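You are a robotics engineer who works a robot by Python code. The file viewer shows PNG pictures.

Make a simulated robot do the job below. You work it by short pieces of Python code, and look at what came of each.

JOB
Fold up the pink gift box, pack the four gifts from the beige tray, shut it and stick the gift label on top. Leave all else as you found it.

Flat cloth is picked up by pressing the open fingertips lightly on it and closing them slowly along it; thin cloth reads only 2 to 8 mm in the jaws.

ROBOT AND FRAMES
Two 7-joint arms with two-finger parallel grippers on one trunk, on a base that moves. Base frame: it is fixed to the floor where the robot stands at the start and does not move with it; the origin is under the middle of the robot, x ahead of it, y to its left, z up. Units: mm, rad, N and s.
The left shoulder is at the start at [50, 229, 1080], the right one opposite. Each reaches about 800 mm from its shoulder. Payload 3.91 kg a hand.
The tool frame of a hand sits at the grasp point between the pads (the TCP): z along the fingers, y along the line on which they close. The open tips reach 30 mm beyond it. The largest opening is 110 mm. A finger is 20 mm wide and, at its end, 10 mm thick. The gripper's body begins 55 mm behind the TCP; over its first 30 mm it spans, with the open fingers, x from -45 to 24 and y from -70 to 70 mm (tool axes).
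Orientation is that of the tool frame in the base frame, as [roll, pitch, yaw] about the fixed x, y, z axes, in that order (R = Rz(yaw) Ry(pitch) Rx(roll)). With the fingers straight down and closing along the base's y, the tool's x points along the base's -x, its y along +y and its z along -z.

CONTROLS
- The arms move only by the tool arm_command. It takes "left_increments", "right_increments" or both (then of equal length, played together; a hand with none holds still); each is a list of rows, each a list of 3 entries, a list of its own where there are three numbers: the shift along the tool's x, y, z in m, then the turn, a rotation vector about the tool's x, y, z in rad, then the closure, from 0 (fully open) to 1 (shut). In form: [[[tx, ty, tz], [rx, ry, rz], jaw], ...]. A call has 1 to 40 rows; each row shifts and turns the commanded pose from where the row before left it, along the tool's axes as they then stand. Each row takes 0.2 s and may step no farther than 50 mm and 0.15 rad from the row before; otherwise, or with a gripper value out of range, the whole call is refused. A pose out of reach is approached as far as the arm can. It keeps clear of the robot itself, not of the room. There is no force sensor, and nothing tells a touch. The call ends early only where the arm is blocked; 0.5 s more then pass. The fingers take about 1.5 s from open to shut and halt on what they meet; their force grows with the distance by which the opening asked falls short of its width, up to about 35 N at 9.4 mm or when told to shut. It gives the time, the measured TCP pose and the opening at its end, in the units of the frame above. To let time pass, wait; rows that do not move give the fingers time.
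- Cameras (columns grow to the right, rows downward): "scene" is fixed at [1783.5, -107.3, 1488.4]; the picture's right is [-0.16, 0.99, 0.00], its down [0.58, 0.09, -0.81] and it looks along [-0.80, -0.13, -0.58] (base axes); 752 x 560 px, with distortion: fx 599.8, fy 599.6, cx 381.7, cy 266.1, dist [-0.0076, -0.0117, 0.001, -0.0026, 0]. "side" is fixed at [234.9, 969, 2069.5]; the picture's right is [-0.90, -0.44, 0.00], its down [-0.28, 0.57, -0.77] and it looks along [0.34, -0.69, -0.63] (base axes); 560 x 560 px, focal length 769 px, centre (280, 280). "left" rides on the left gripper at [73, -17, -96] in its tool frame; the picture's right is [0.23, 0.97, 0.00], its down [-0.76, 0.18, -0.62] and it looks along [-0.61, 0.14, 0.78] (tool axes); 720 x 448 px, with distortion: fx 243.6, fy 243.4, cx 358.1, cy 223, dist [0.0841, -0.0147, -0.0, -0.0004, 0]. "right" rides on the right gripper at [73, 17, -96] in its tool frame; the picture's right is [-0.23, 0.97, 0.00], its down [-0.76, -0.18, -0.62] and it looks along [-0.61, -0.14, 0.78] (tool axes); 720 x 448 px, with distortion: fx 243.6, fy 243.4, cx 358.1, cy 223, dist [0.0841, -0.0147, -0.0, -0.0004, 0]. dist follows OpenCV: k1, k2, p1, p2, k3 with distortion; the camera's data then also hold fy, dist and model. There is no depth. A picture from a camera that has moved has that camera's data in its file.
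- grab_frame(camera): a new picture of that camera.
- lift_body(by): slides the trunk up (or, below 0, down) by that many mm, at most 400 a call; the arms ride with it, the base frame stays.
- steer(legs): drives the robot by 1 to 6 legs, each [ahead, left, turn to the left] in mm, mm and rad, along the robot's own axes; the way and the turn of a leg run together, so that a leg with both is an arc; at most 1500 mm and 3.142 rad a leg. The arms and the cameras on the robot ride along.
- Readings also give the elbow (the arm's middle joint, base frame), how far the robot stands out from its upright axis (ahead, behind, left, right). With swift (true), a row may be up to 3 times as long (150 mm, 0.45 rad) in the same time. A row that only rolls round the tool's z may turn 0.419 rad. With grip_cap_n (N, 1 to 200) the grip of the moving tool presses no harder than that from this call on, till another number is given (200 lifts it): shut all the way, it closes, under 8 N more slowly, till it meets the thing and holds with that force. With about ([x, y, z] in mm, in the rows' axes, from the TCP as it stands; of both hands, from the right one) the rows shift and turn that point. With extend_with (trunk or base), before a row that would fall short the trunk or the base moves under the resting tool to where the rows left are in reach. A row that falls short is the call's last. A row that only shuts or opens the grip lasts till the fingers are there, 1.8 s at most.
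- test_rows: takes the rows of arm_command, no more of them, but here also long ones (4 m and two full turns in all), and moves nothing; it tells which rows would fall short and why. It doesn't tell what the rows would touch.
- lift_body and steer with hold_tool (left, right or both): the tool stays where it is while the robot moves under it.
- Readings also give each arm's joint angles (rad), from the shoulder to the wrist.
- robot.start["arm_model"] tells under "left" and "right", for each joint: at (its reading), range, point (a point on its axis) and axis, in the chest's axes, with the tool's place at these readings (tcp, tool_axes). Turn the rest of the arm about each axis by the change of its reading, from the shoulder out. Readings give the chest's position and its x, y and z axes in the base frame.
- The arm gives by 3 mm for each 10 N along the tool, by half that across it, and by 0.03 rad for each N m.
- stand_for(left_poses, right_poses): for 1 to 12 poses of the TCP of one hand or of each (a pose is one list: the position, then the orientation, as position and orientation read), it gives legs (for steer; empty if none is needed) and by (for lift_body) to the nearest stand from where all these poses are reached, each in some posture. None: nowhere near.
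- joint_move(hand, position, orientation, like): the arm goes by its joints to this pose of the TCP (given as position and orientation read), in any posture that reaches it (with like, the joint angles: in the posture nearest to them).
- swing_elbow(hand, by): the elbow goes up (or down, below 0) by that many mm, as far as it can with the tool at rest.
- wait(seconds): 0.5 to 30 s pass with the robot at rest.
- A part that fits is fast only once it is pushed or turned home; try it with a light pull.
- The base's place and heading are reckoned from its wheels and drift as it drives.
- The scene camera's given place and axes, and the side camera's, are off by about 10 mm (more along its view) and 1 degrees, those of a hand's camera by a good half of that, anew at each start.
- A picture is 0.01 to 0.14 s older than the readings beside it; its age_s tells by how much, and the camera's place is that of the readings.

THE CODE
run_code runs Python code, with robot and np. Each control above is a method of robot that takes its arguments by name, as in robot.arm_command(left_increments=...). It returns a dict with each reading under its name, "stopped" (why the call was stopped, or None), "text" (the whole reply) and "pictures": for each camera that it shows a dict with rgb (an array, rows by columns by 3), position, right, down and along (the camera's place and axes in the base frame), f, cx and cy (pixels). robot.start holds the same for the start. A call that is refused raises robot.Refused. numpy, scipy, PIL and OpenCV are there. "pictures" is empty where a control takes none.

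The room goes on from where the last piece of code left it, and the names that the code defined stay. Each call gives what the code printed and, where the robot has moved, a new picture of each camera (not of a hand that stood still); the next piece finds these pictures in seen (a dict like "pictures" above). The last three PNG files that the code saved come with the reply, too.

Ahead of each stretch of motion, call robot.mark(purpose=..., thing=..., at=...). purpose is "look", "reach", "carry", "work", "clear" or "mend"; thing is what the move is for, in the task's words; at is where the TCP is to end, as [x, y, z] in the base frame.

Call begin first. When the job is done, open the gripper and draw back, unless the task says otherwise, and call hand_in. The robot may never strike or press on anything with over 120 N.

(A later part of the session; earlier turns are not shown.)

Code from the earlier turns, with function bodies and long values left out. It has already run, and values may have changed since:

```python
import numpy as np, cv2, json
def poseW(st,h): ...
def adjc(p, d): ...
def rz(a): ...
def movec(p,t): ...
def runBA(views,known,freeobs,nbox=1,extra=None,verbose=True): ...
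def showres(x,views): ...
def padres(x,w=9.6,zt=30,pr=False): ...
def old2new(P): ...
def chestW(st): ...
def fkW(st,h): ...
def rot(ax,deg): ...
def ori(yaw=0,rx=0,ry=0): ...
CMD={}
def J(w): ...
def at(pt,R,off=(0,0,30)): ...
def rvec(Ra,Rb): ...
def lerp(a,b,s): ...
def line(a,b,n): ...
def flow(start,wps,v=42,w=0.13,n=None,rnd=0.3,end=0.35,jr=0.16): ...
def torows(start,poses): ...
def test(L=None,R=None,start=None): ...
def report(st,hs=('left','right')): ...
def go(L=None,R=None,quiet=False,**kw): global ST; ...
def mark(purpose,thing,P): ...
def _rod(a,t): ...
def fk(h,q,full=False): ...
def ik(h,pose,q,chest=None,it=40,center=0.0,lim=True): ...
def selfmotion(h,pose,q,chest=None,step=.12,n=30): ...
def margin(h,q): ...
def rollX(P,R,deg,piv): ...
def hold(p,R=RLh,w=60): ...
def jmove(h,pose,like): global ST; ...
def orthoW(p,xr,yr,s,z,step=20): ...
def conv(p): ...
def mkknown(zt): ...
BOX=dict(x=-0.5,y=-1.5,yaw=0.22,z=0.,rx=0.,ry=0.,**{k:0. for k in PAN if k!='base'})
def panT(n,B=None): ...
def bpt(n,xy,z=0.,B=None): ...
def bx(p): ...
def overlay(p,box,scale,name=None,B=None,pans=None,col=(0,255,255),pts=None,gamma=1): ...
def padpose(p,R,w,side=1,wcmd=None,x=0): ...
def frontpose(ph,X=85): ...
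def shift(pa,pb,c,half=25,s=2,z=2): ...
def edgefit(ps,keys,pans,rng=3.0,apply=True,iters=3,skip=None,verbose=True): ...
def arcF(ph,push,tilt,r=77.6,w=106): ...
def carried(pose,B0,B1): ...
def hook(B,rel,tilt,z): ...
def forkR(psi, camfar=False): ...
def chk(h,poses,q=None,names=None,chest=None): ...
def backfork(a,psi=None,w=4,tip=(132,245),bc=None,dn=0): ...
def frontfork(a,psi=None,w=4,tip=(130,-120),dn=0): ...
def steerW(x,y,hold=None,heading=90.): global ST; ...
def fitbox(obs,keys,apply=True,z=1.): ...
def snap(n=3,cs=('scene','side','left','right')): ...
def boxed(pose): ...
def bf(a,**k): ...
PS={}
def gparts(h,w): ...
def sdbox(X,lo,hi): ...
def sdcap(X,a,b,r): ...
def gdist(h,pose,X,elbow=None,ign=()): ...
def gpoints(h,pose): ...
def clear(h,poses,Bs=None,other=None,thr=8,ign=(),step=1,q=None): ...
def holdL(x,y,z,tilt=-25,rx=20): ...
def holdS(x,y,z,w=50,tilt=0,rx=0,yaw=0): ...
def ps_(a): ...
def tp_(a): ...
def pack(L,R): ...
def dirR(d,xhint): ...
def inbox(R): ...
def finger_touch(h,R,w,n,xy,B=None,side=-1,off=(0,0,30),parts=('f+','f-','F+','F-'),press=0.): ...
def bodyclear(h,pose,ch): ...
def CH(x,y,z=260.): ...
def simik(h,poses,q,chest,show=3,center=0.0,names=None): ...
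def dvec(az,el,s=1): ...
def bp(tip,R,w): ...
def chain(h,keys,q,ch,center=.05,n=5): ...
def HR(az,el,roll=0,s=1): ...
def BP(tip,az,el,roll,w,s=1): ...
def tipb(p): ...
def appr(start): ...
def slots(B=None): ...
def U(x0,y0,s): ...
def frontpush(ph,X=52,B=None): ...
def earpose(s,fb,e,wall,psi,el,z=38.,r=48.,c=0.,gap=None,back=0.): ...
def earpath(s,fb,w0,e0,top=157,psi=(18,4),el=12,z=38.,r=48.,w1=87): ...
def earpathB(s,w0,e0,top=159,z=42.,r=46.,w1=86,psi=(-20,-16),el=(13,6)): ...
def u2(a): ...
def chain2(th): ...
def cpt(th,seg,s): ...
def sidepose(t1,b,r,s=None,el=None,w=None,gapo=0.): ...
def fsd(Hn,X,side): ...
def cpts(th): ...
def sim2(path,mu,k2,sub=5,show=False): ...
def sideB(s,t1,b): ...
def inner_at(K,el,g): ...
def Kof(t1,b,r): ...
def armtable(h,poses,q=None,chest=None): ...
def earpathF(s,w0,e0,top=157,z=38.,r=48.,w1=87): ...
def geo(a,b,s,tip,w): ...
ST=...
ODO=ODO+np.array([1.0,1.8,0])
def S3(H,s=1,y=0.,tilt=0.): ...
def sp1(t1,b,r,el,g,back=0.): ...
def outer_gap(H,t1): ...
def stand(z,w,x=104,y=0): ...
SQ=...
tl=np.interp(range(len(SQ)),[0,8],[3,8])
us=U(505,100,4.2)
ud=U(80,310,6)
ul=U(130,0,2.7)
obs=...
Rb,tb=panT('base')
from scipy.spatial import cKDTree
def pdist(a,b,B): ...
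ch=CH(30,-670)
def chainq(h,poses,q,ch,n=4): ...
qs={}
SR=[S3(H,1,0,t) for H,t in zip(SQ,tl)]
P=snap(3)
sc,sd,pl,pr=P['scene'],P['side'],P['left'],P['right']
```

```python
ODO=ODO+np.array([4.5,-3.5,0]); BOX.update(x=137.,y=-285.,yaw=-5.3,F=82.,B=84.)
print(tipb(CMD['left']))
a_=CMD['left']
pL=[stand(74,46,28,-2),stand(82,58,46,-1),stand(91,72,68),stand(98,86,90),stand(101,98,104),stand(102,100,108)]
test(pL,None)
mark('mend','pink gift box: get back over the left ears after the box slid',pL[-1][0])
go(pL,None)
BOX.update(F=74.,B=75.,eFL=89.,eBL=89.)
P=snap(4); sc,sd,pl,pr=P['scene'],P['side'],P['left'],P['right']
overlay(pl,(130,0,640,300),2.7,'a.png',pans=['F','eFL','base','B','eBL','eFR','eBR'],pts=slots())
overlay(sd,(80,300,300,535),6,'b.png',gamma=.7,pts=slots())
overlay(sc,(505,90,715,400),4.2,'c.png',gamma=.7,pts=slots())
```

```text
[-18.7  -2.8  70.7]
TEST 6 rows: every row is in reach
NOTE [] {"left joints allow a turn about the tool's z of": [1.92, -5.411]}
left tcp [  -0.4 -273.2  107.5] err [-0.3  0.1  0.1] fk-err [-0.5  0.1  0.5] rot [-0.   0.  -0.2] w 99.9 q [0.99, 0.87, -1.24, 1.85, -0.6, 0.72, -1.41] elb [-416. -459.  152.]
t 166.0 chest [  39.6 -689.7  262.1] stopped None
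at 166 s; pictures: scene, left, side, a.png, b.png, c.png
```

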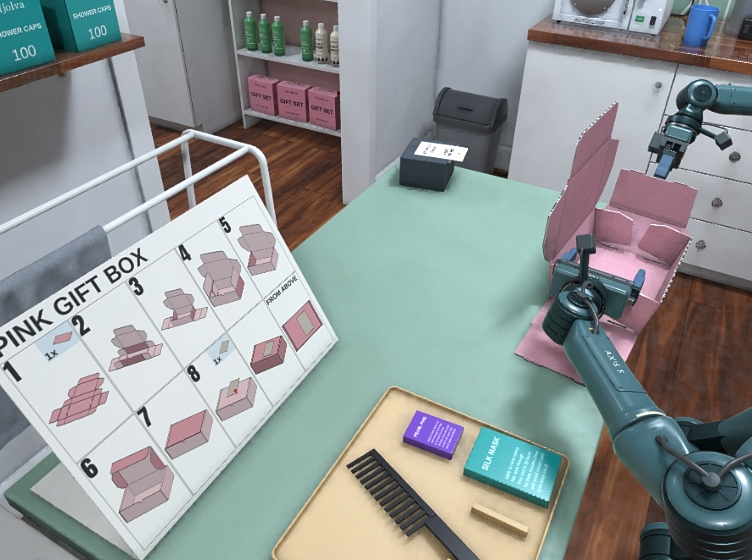

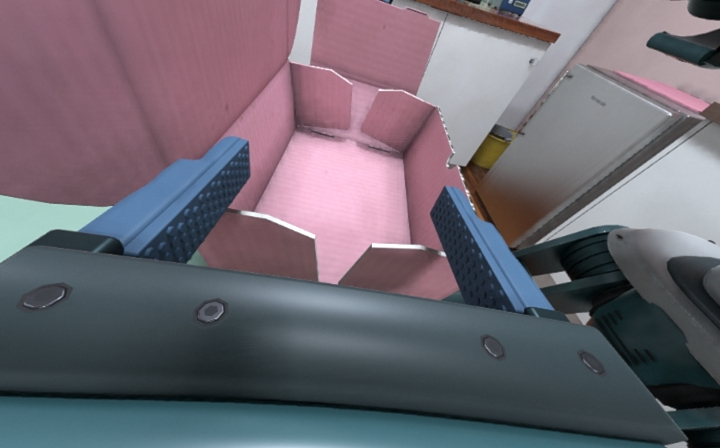

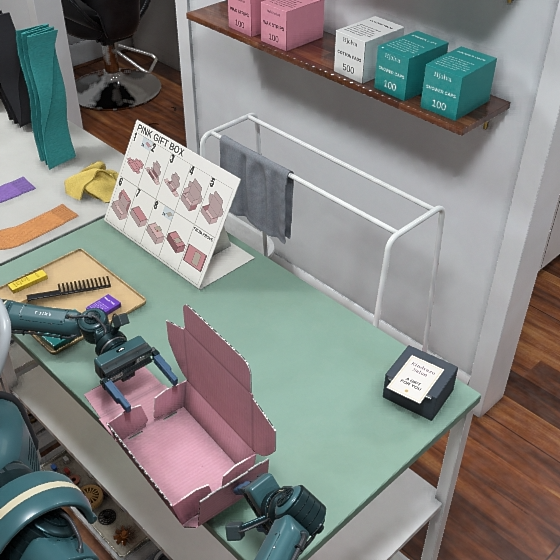

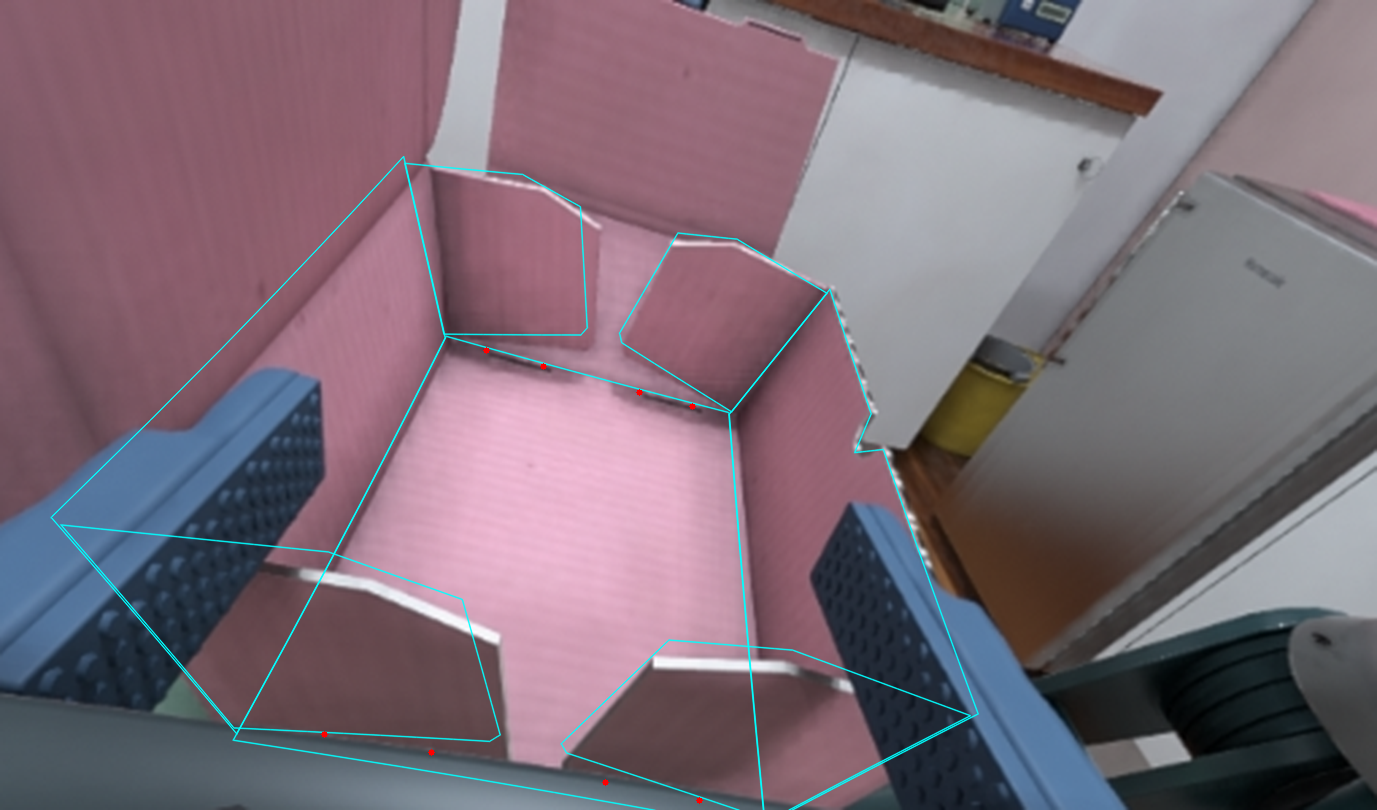

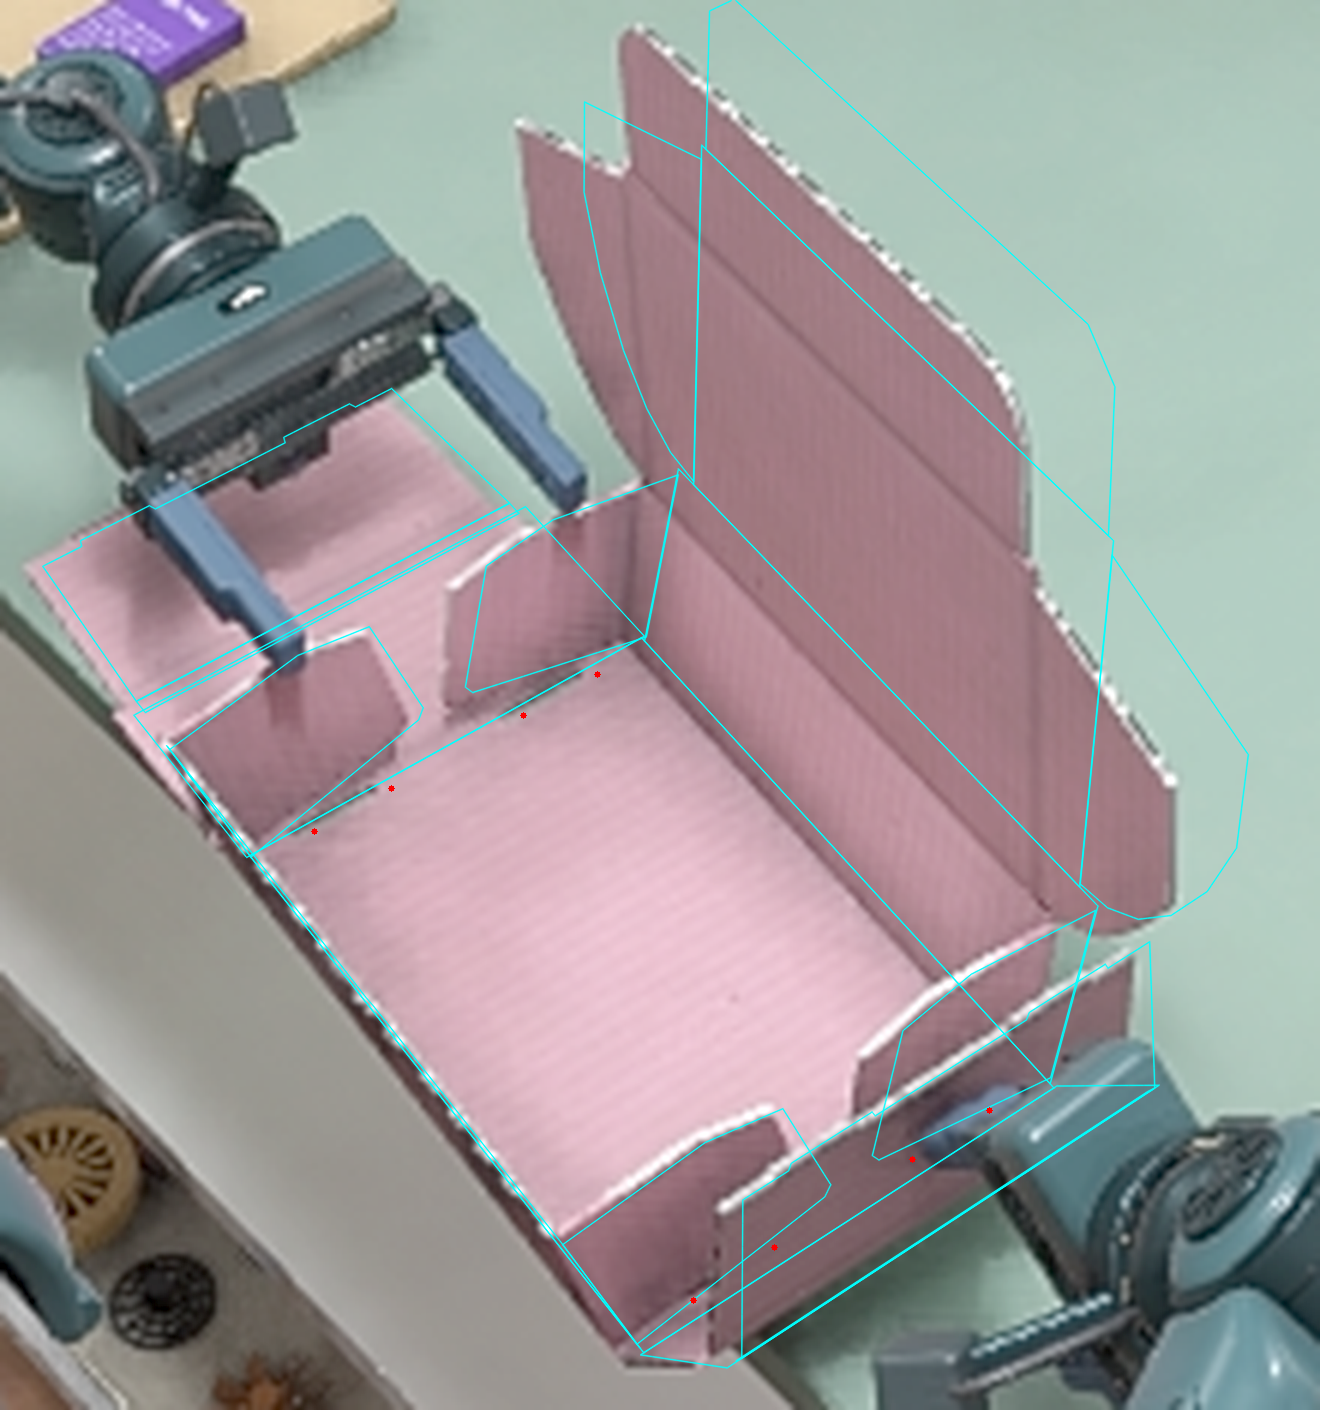

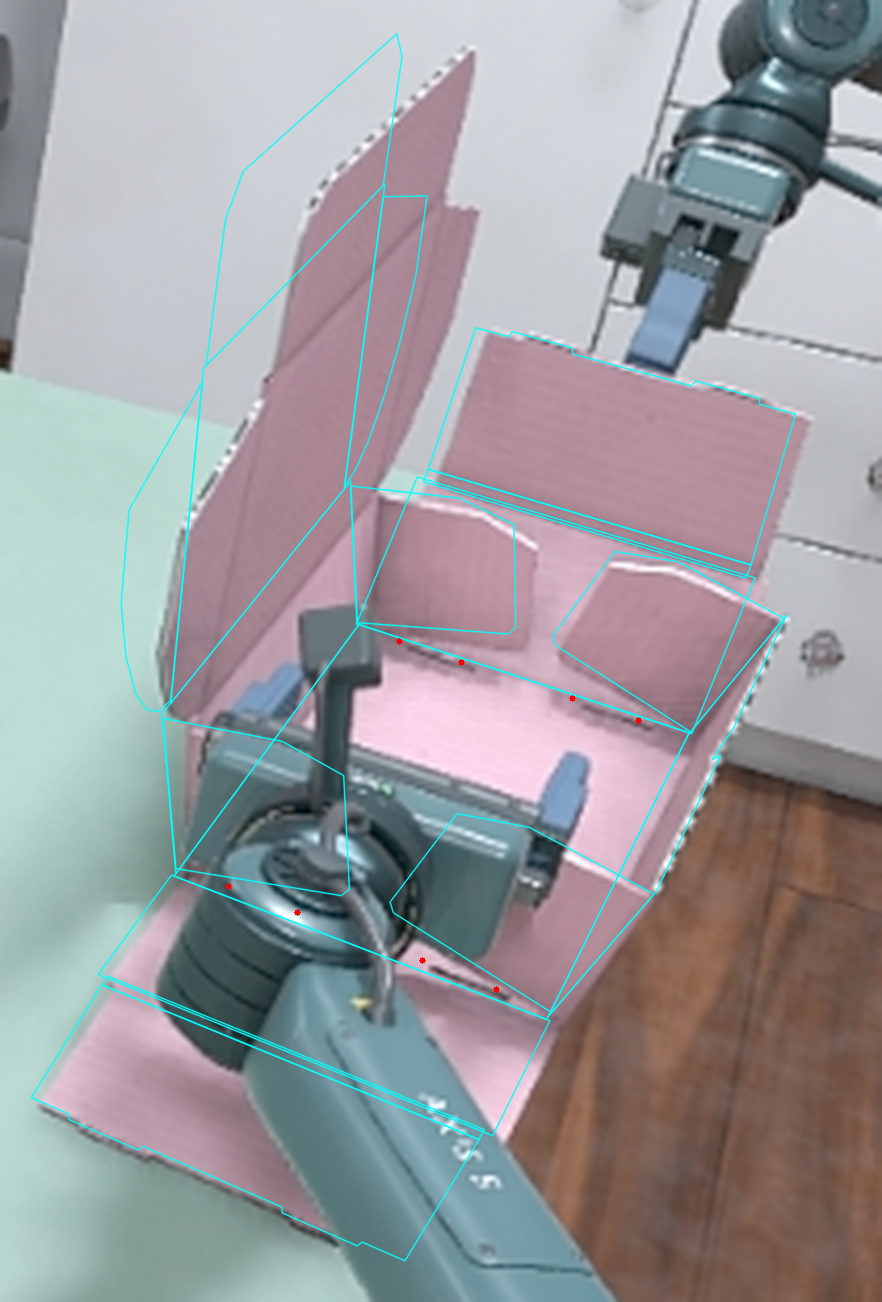

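```python
us=U(505,90,4.2); ud=U(80,300,6); ul=U(130,0,2.7)
BOX.update(B=83.,F=76.)
obs=[(sc,'iL',(-283.9,72.6),us(40,1104)),(sd,'iL',(-283.9,-72.6),ud(24,568)),(sd,'oL',(-201.4,-80.2),ud(115,714)),(sd,'base',(122,-79),ud(622,1361)),(sc,'base',(-116.6,-57),us(510,996)),(sc,'base',(-116.6,-26.5),us(432,969)),(sc,'base',(116.6,-57),us(652,727)),(sc,'base',(116.6,26.5),us(473,667)),
(sd,'F',(120,-156.6),ud(552,1236)),(sd,'F',(-120,-156.6),ud(166,746)),(sc,'F',(120,-156.6),us(788,619)),(sd,'B',(120,157),ud(1058,920)),(sc,'B',(120,157),us(379,490)),
(sc,'iR',(283.9,-72.6),us(811,419)),(sc,'iR',(283.9,72.6),us(487,336)),(sd,'iR',(283.9,72.6),ud(1134,953)),(sd,'iR',(283.9,-72.6),ud(721,1211)),(sd,'oR',(201.4,-80.2),ud(706,1365)),
(sc,'dR',(180.5,279.9),us(481,211)),(sd,'dL',(-180.5,279.9),ud(518,124)),(sd,'dR',(180.5,279.9),ud(1173,781)),(sc,'dL',(-180.5,279.9),us(190,521)),
(sd,'eFL',(-194.5,-138.9),ud(366,632)),(sd,'eBL',(-194.5,138.9),ud(451,586)),(sd,'eFR',(194.5,-138.9),ud(772,1107)),(sd,'eBR',(194.5,138.9),ud(860,1056))]
ks=['x','y','yaw','F','B','lid','oR','iR','eFL','eBL','eFR','eBR']
fitbox(obs,ks,z=0.5); Bf=dict(BOX)
oL=[(pl,'eBL',(-170,151),ul(371,586)),(pl,'eBL',(-194.5,138.9),ul(498,638)),(pl,'eFL',(-194.5,-138.9),ul(655,663)),(pl,'eFL',(-170,-151),ul(790,667)),(pl,'eBR',(170,151),ul(544,189)),(pl,'eBR',(194.5,138.9),ul(600,228)),(pl,'eFR',(170,-151),ul(735,243)),(pl,'eFR',(194.5,-138.9),ul(671,243)),(pl,'base',(116.6,26.5),ul(549,369)),(pl,'base',(116.6,-57),ul(700,410)),(pl,'iR',(283.9,-72.6),ul(839,58)),(pl,'F',(120,-156.6),ul(832,289))]
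fitbox(oL,['x','y','z'],apply=False,z=0); fitbox(oL,['x','y','yaw'],apply=False,z=0)
overlay(pr,(300,0,660,320),3,'c.png',pans=['oR','iR','F'])
```

```text
{'x': 134.2, 'y': -290.6, 'yaw': -5.5, 'F': 77.5, 'B': 80.5, 'lid': 9.3, 'oR': 47.2, 'iR': 29.3, 'eFL': 89.4, 'eBL': 87.2, 'eFR': 88.2, 'eBR': 89.0} res [0.2, 0.1, 0.4, -0.1, 0.2, 0.4, -0.0, -0.7, -0.6, 0.5, 0.2, 0.1, -0.4, 0.2, -0.1, 0.5, 0.2, 0.1, -0.9, -1.2, 0.2, -0.9, 0.0, 0.1, -0.2, -0.5, -0.4, -0.1, 0.3, -1.1, -0.4, -0.1, 0.2, -0.1, -0.4, 1.2, -0.1, -1.1, 0.2, -0.1, 0.4, 1.1, -0.0, 1.4, -0.0, 0.0, -0.3, 0.2, -0.2, 0.2, 0.0, -0.0]
{'x': 131.0, 'y': -287.4, 'z': 2.4} res [-0.1, 1.8, 0.2, 3.2, 1.1, -1.5, -1.4, -0.6, 0.4, -0.1, -0.0, -0.5, -0.2, -0.5, 1.0, -1.2, -0.3, 0.6, -0.5, 0.3, -0.7, 1.0, 0.3, -1.4]
{'x': 134.0, 'y': -287.8, 'yaw': -5.7} res [1.3, 0.7, 0.2, 1.7, -0.5, -2.9, -4.3, -1.9, 0.9, 1.7, 0.2, 1.1, -0.7, 1.1, 0.8, 0.4, 0.1, 1.3, -0.8, 0.9, -1.5, 3.7, -0.6, -0.0]
at 166 s; pictures: c.png
```

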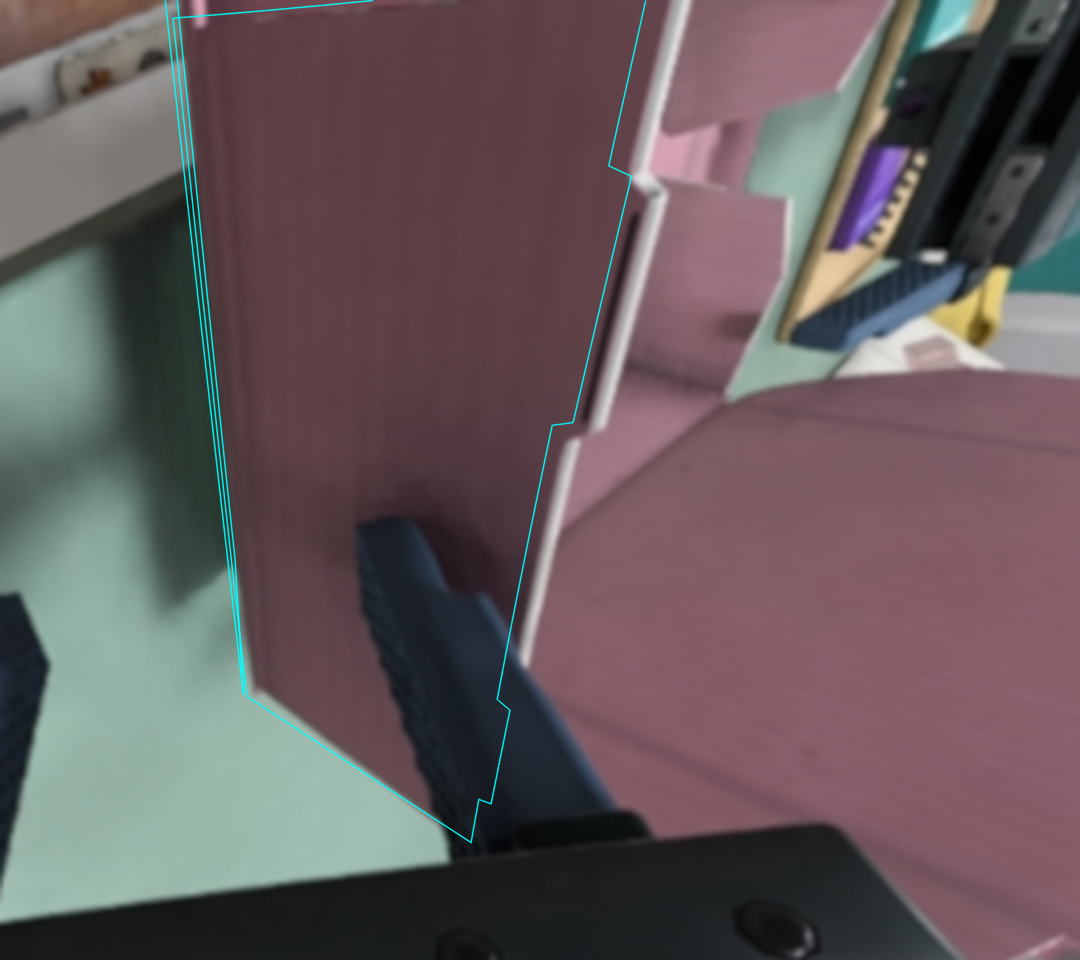

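```python
ODO=ODO+np.array([-2.7,2.6,0]); BOX.update(x=131.5,y=-288.)
print(tipb(CMD['left']),tipb(CMD['right']),sp1(47.2,37.3,52,49,67.5))
pL=[stand(z,w,x,y) for z,w,x,y in((99,86,106,-1),(96,72,105,-2),(93,58,105,-2),(89.5,46,105,-2),(85.5,45.6,105,-2),(82,45.6,105,-2),(79.5,42.5,100,-1.5),(77.3,39.5,94,-1),(75.5,36.5,89,0),(74.3,36.5,89,0))]
test(pL,None)
mark('work','pink gift box: press the left ears down to hold both walls and the box',pL[-1][0])
go(pL,None)
BOX.update(F=84.,B=84.,eFL=106.,eBL=106.)
P=snap(2); sc,sd,pl,pr=P['scene'],P['side'],P['left'],P['right']
overlay(pl,(130,0,640,300),2.7,'a.png',pans=['F','eFL','base','B','eBL','eFR','eBR','iR','dR'],pts=slots())
overlay(sd,(80,300,300,535),6,'b.png',gamma=.7,pts=slots())
```

```text
[-102.8    3.2  102. ] [216.    5.4  88.6] [216.   86.8  49.   67.5]
TEST 10 rows: every row is in reach
NOTE [] {"left joints allow a turn about the tool's z of": [1.92, -5.585]}
left tcp [  14.9 -278.6   84.4] err [ 1.6 -0.9  4.7] fk-err [ 2.1 -1.7  4.9] rot [-0.1 -0.5 -0.2] w 35.4 q [0.94, 0.82, -1.24, 1.83, -0.62, 0.7, -1.46] elb [-405. -458.  134.]
t 168.6 chest [  40.1 -690.7  262.1] stopped None
at 169 s; pictures: scene, left, side, a.png, b.png
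```

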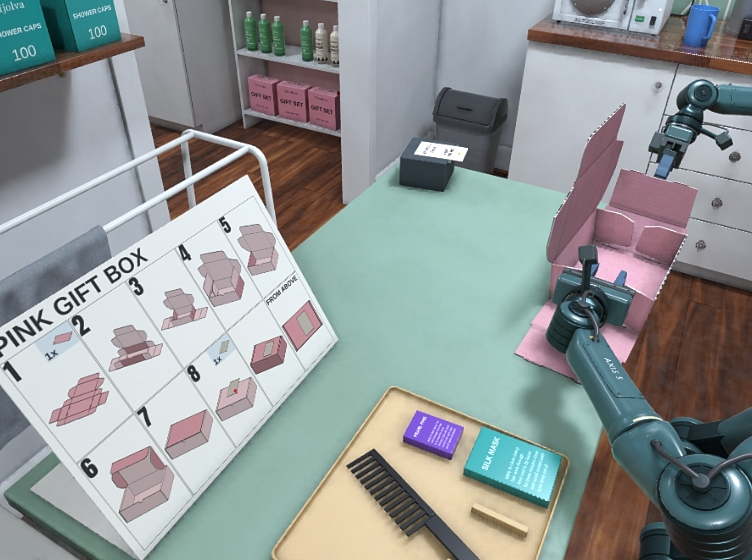

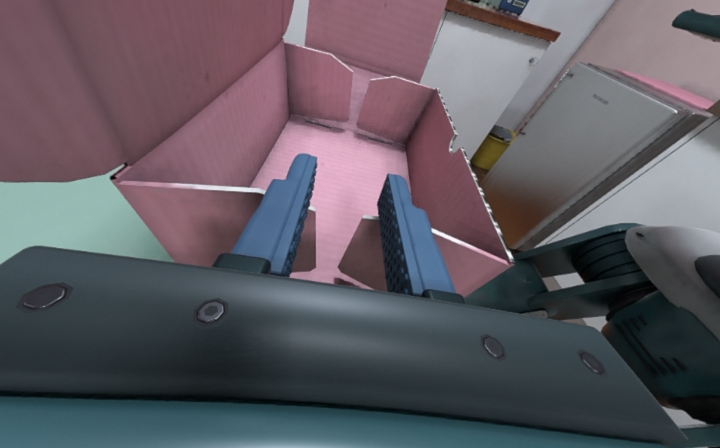

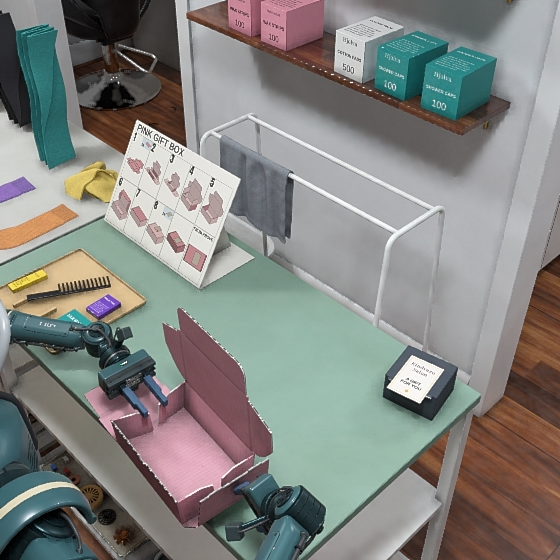

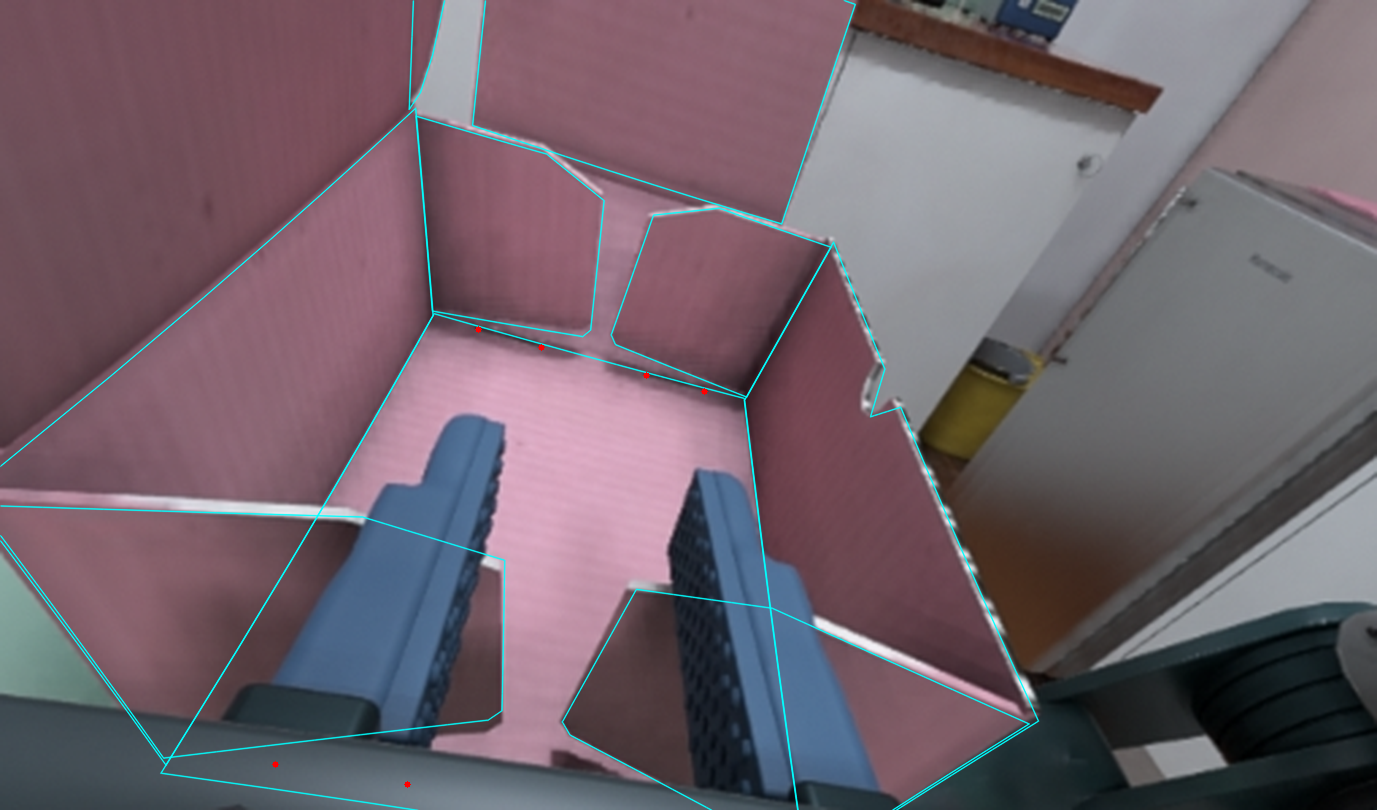

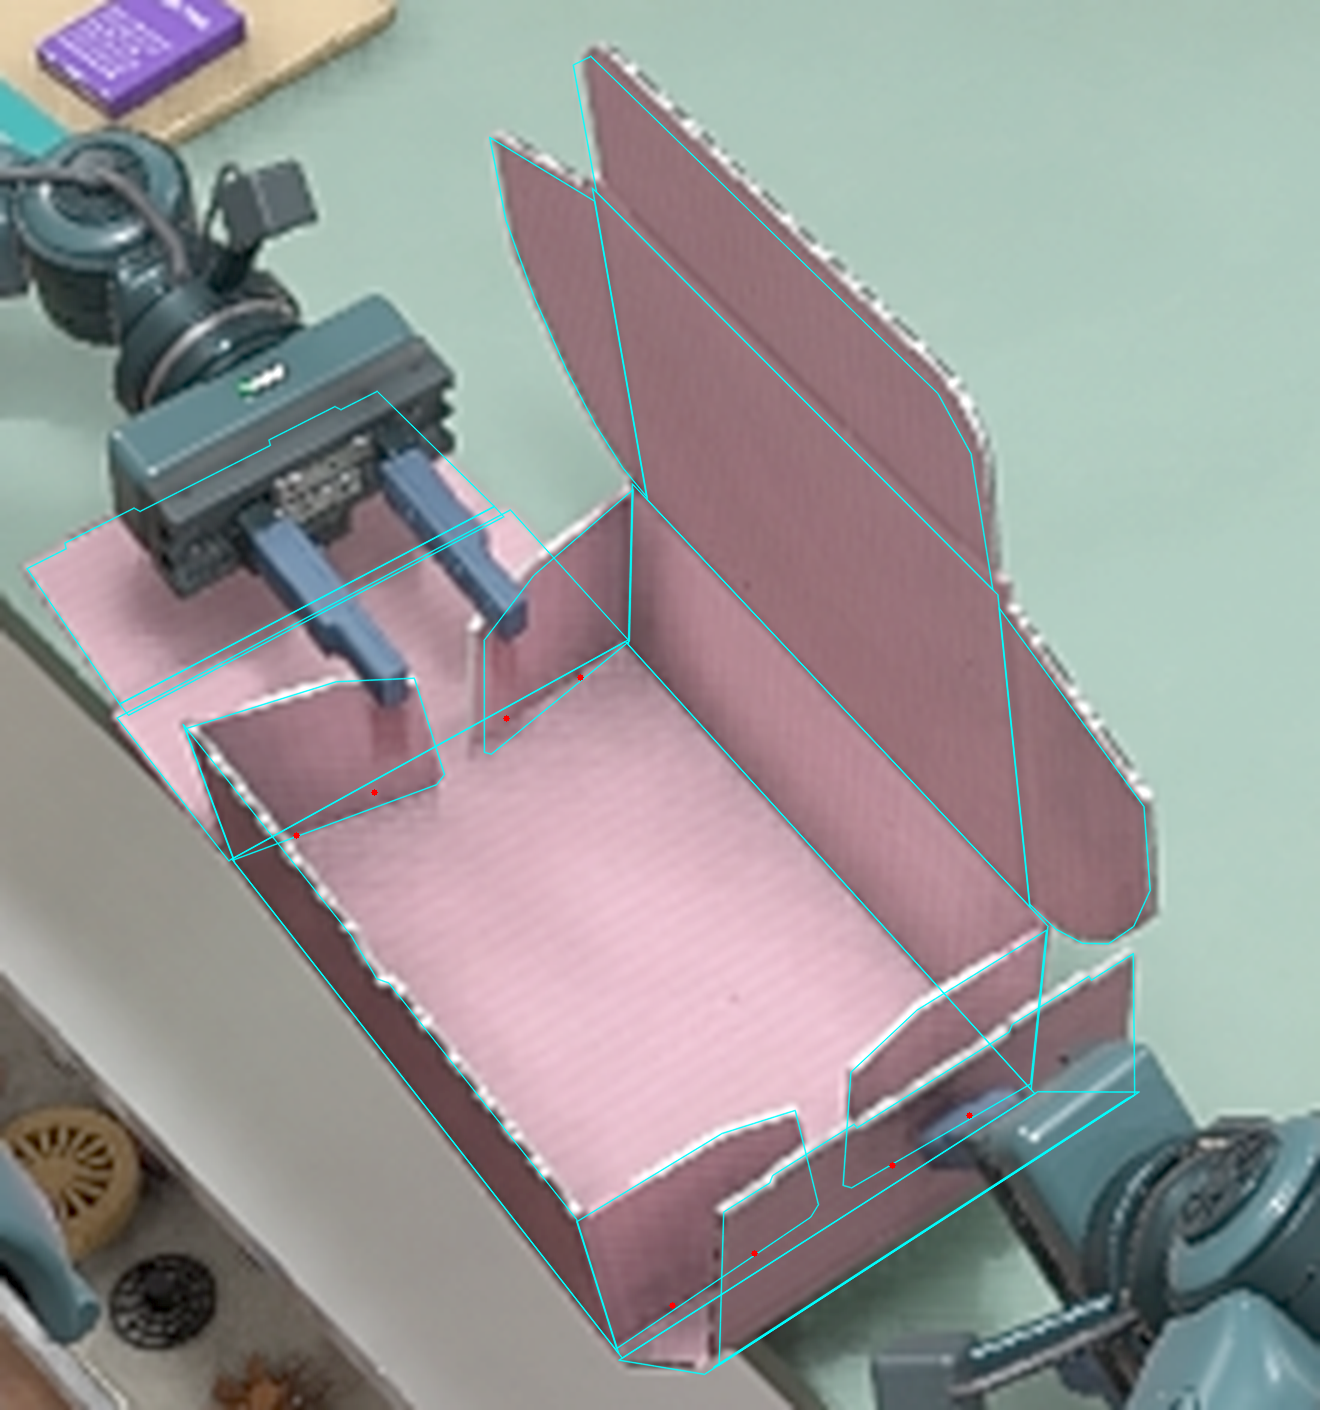

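```python
A1=[(50,40),(55,44),(61,50),(66,56)]
pR=[S3(sp1(t1,b,53.5,49,67.5),1,y,4) for (t1,b),y in zip(A1,(4,3,2,1))]
for p in pR: p[2]=CMD['right'][2]
print([tipb(p).round().tolist() for p in pR])
mark('work','pink gift box: fold the right side wall up and over the ears',S3(SQ[-1],1,0,8)[0])
go(None,pR); report(ST,['left'])
P=snap(2); sc,sd,pl,pr=P['scene'],P['side'],P['left'],P['right']
Bm=dict(BOX,**sideB(1,*A1[-1]))
overlay(pl,(130,0,640,300),2.7,'a.png',B=Bm,pans=['F','eFL','base','B','eBL','eFR','eBR','iR'])
overlay(sd,(80,300,300,535),6,'b.png',B=Bm,gamma=.7)
```

```text
[[208.0, 4.0, 91.0], [193.0, 3.0, 95.0], [174.0, 2.0, 97.0], [158.0, 1.0, 96.0]]
NOTE [] {"right joints allow a turn about the tool's z of": [2.443, -3.491]}
right tcp [ 310.  -305.3  117.1] err [ 1.6  0.3 -1.8] fk-err [ 1.3  0.1 -0. ] rot [ 0.2  0.3 -0. ] w 65.1 q [0.83, 1.45, -0.78, 2.04, 2.08, -1.18, 0.53] elb [ 575. -588.  237.]
t 170.4 chest [  40.1 -690.7  262.1] stopped None
left tcp [  14.9 -278.6   84.4] err [ 1.6 -0.9  4.7] fk-err [ 1.8 -0.9  4.5] rot [-0.1 -0.5 -0.3] w 35.7 q [0.94, 0.82, -1.24, 1.83, -0.62, 0.7, -1.46] elb [-405. -458.  134.]
t 170.4 chest [  40.1 -690.7  262.1] stopped None
at 170 s; pictures: scene, right, side, a.png, b.png
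```

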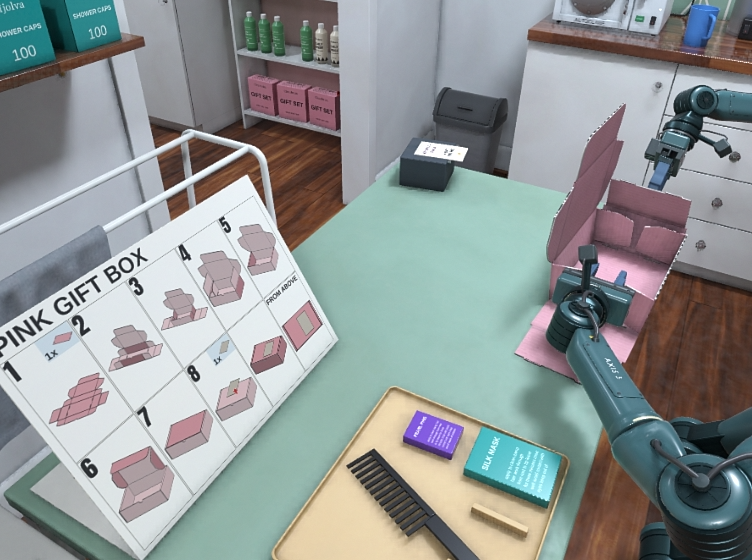

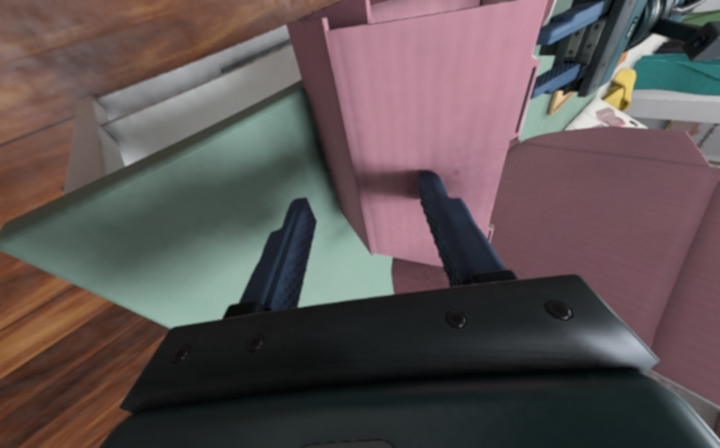

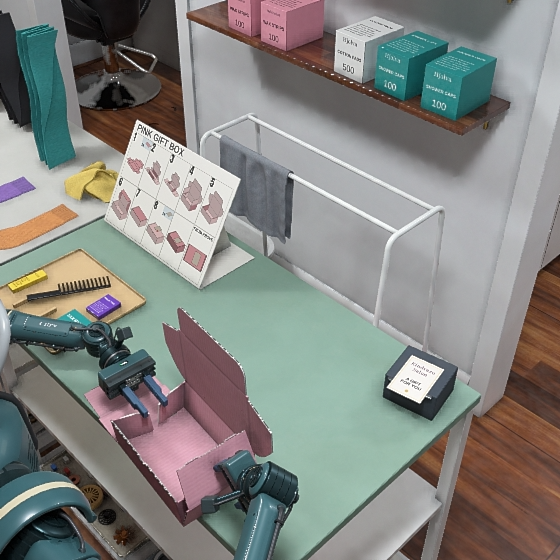

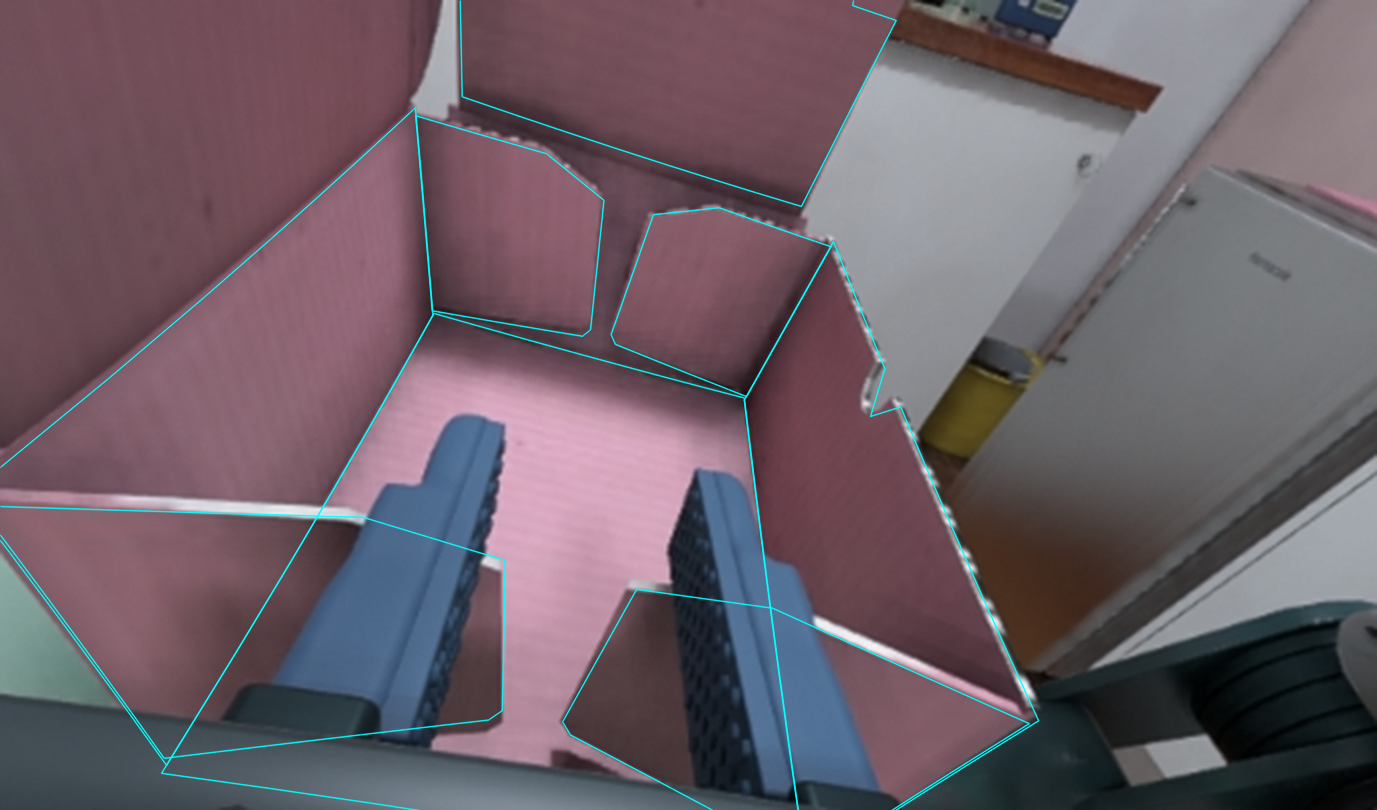

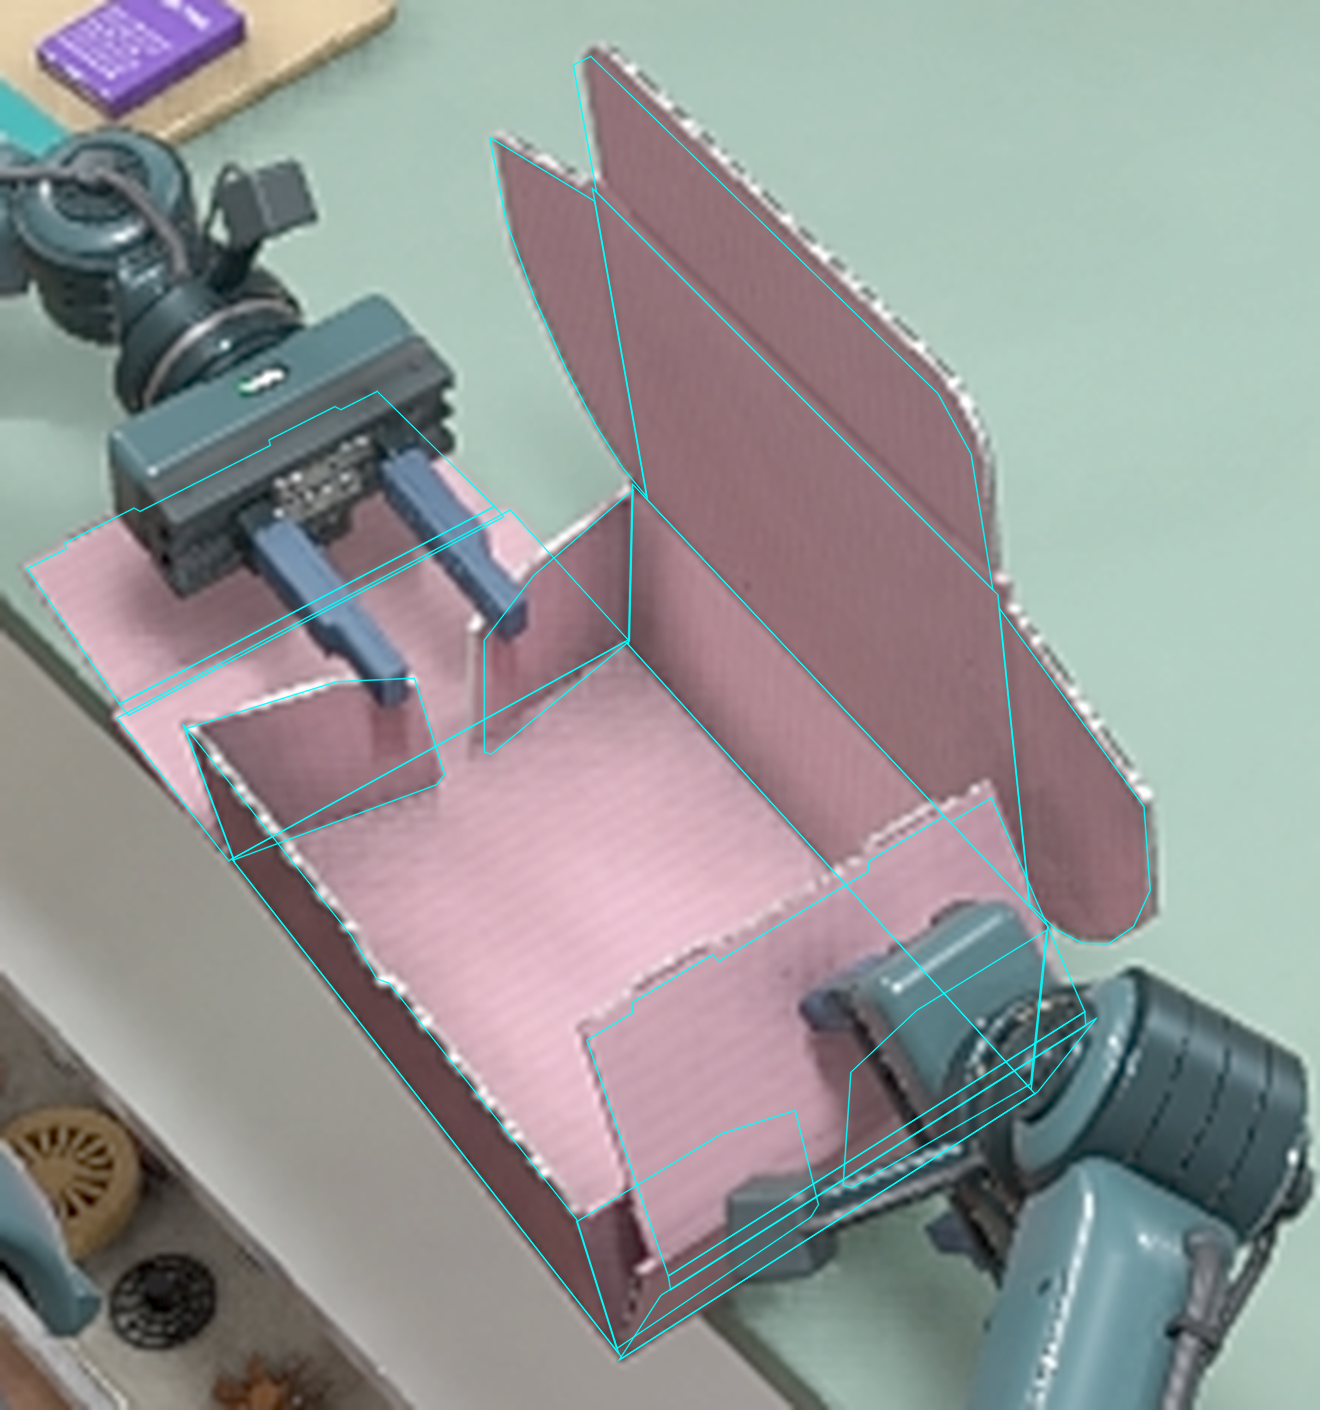

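```python
overlay(pr,(270,0,570,300),4,'a.png',B=Bm,pans=[],gamma=.8)
ud=U(80,300,6); u1=U(0,0,1); BOX.update(oR=72.,sR=15.,iR=35.)
fitbox([(sd,'iR',(283.9,72.6),ud(986,783)),(sd,'iR',(283.9,-72.6),ud(581,1025)),(sd,'oR',(201.4,-80.2),ud(642,1270)),(pr,'oR',(201.4,-80.2),u1(325.5,18.5)),(pr,'iR',(286.7,-56),u1(537,58)),(pr,'iR',(286.7,-28),u1(520,138)),(pr,'oR',(201.4,80.2),u1(370,254)),(pl,'iR',(283.9,-72.6),U(130,0,2.7)(902,0))][:7],['oR','iR'],z=0)
Pm,Rm=poseW(ST,'right'); Rb,tb=panT('base'); Ri,ti=panT('iR')
for y in (33.7,43.7): pt=Pm+Rm@[0,y,30]; print((Rb.T@(pt-tb)).round(1),(Ri.T@(pt-ti)).round(1))
```

```text
{'oR': 72.9, 'iR': 27.7} res [0.6, -0.4, 0.4, -0.4, 0.1, -0.4, -0.1, 2.3, 0.8, 2.8, -3.5, -1.8, 3.3, 0.2]
[134.2  -0.1 116.1] [242.8  -0.1  -5.3]
[126.7  -0.6 122.7] [252.   -0.6  -1.3]
at 170 s; pictures: a.png
```

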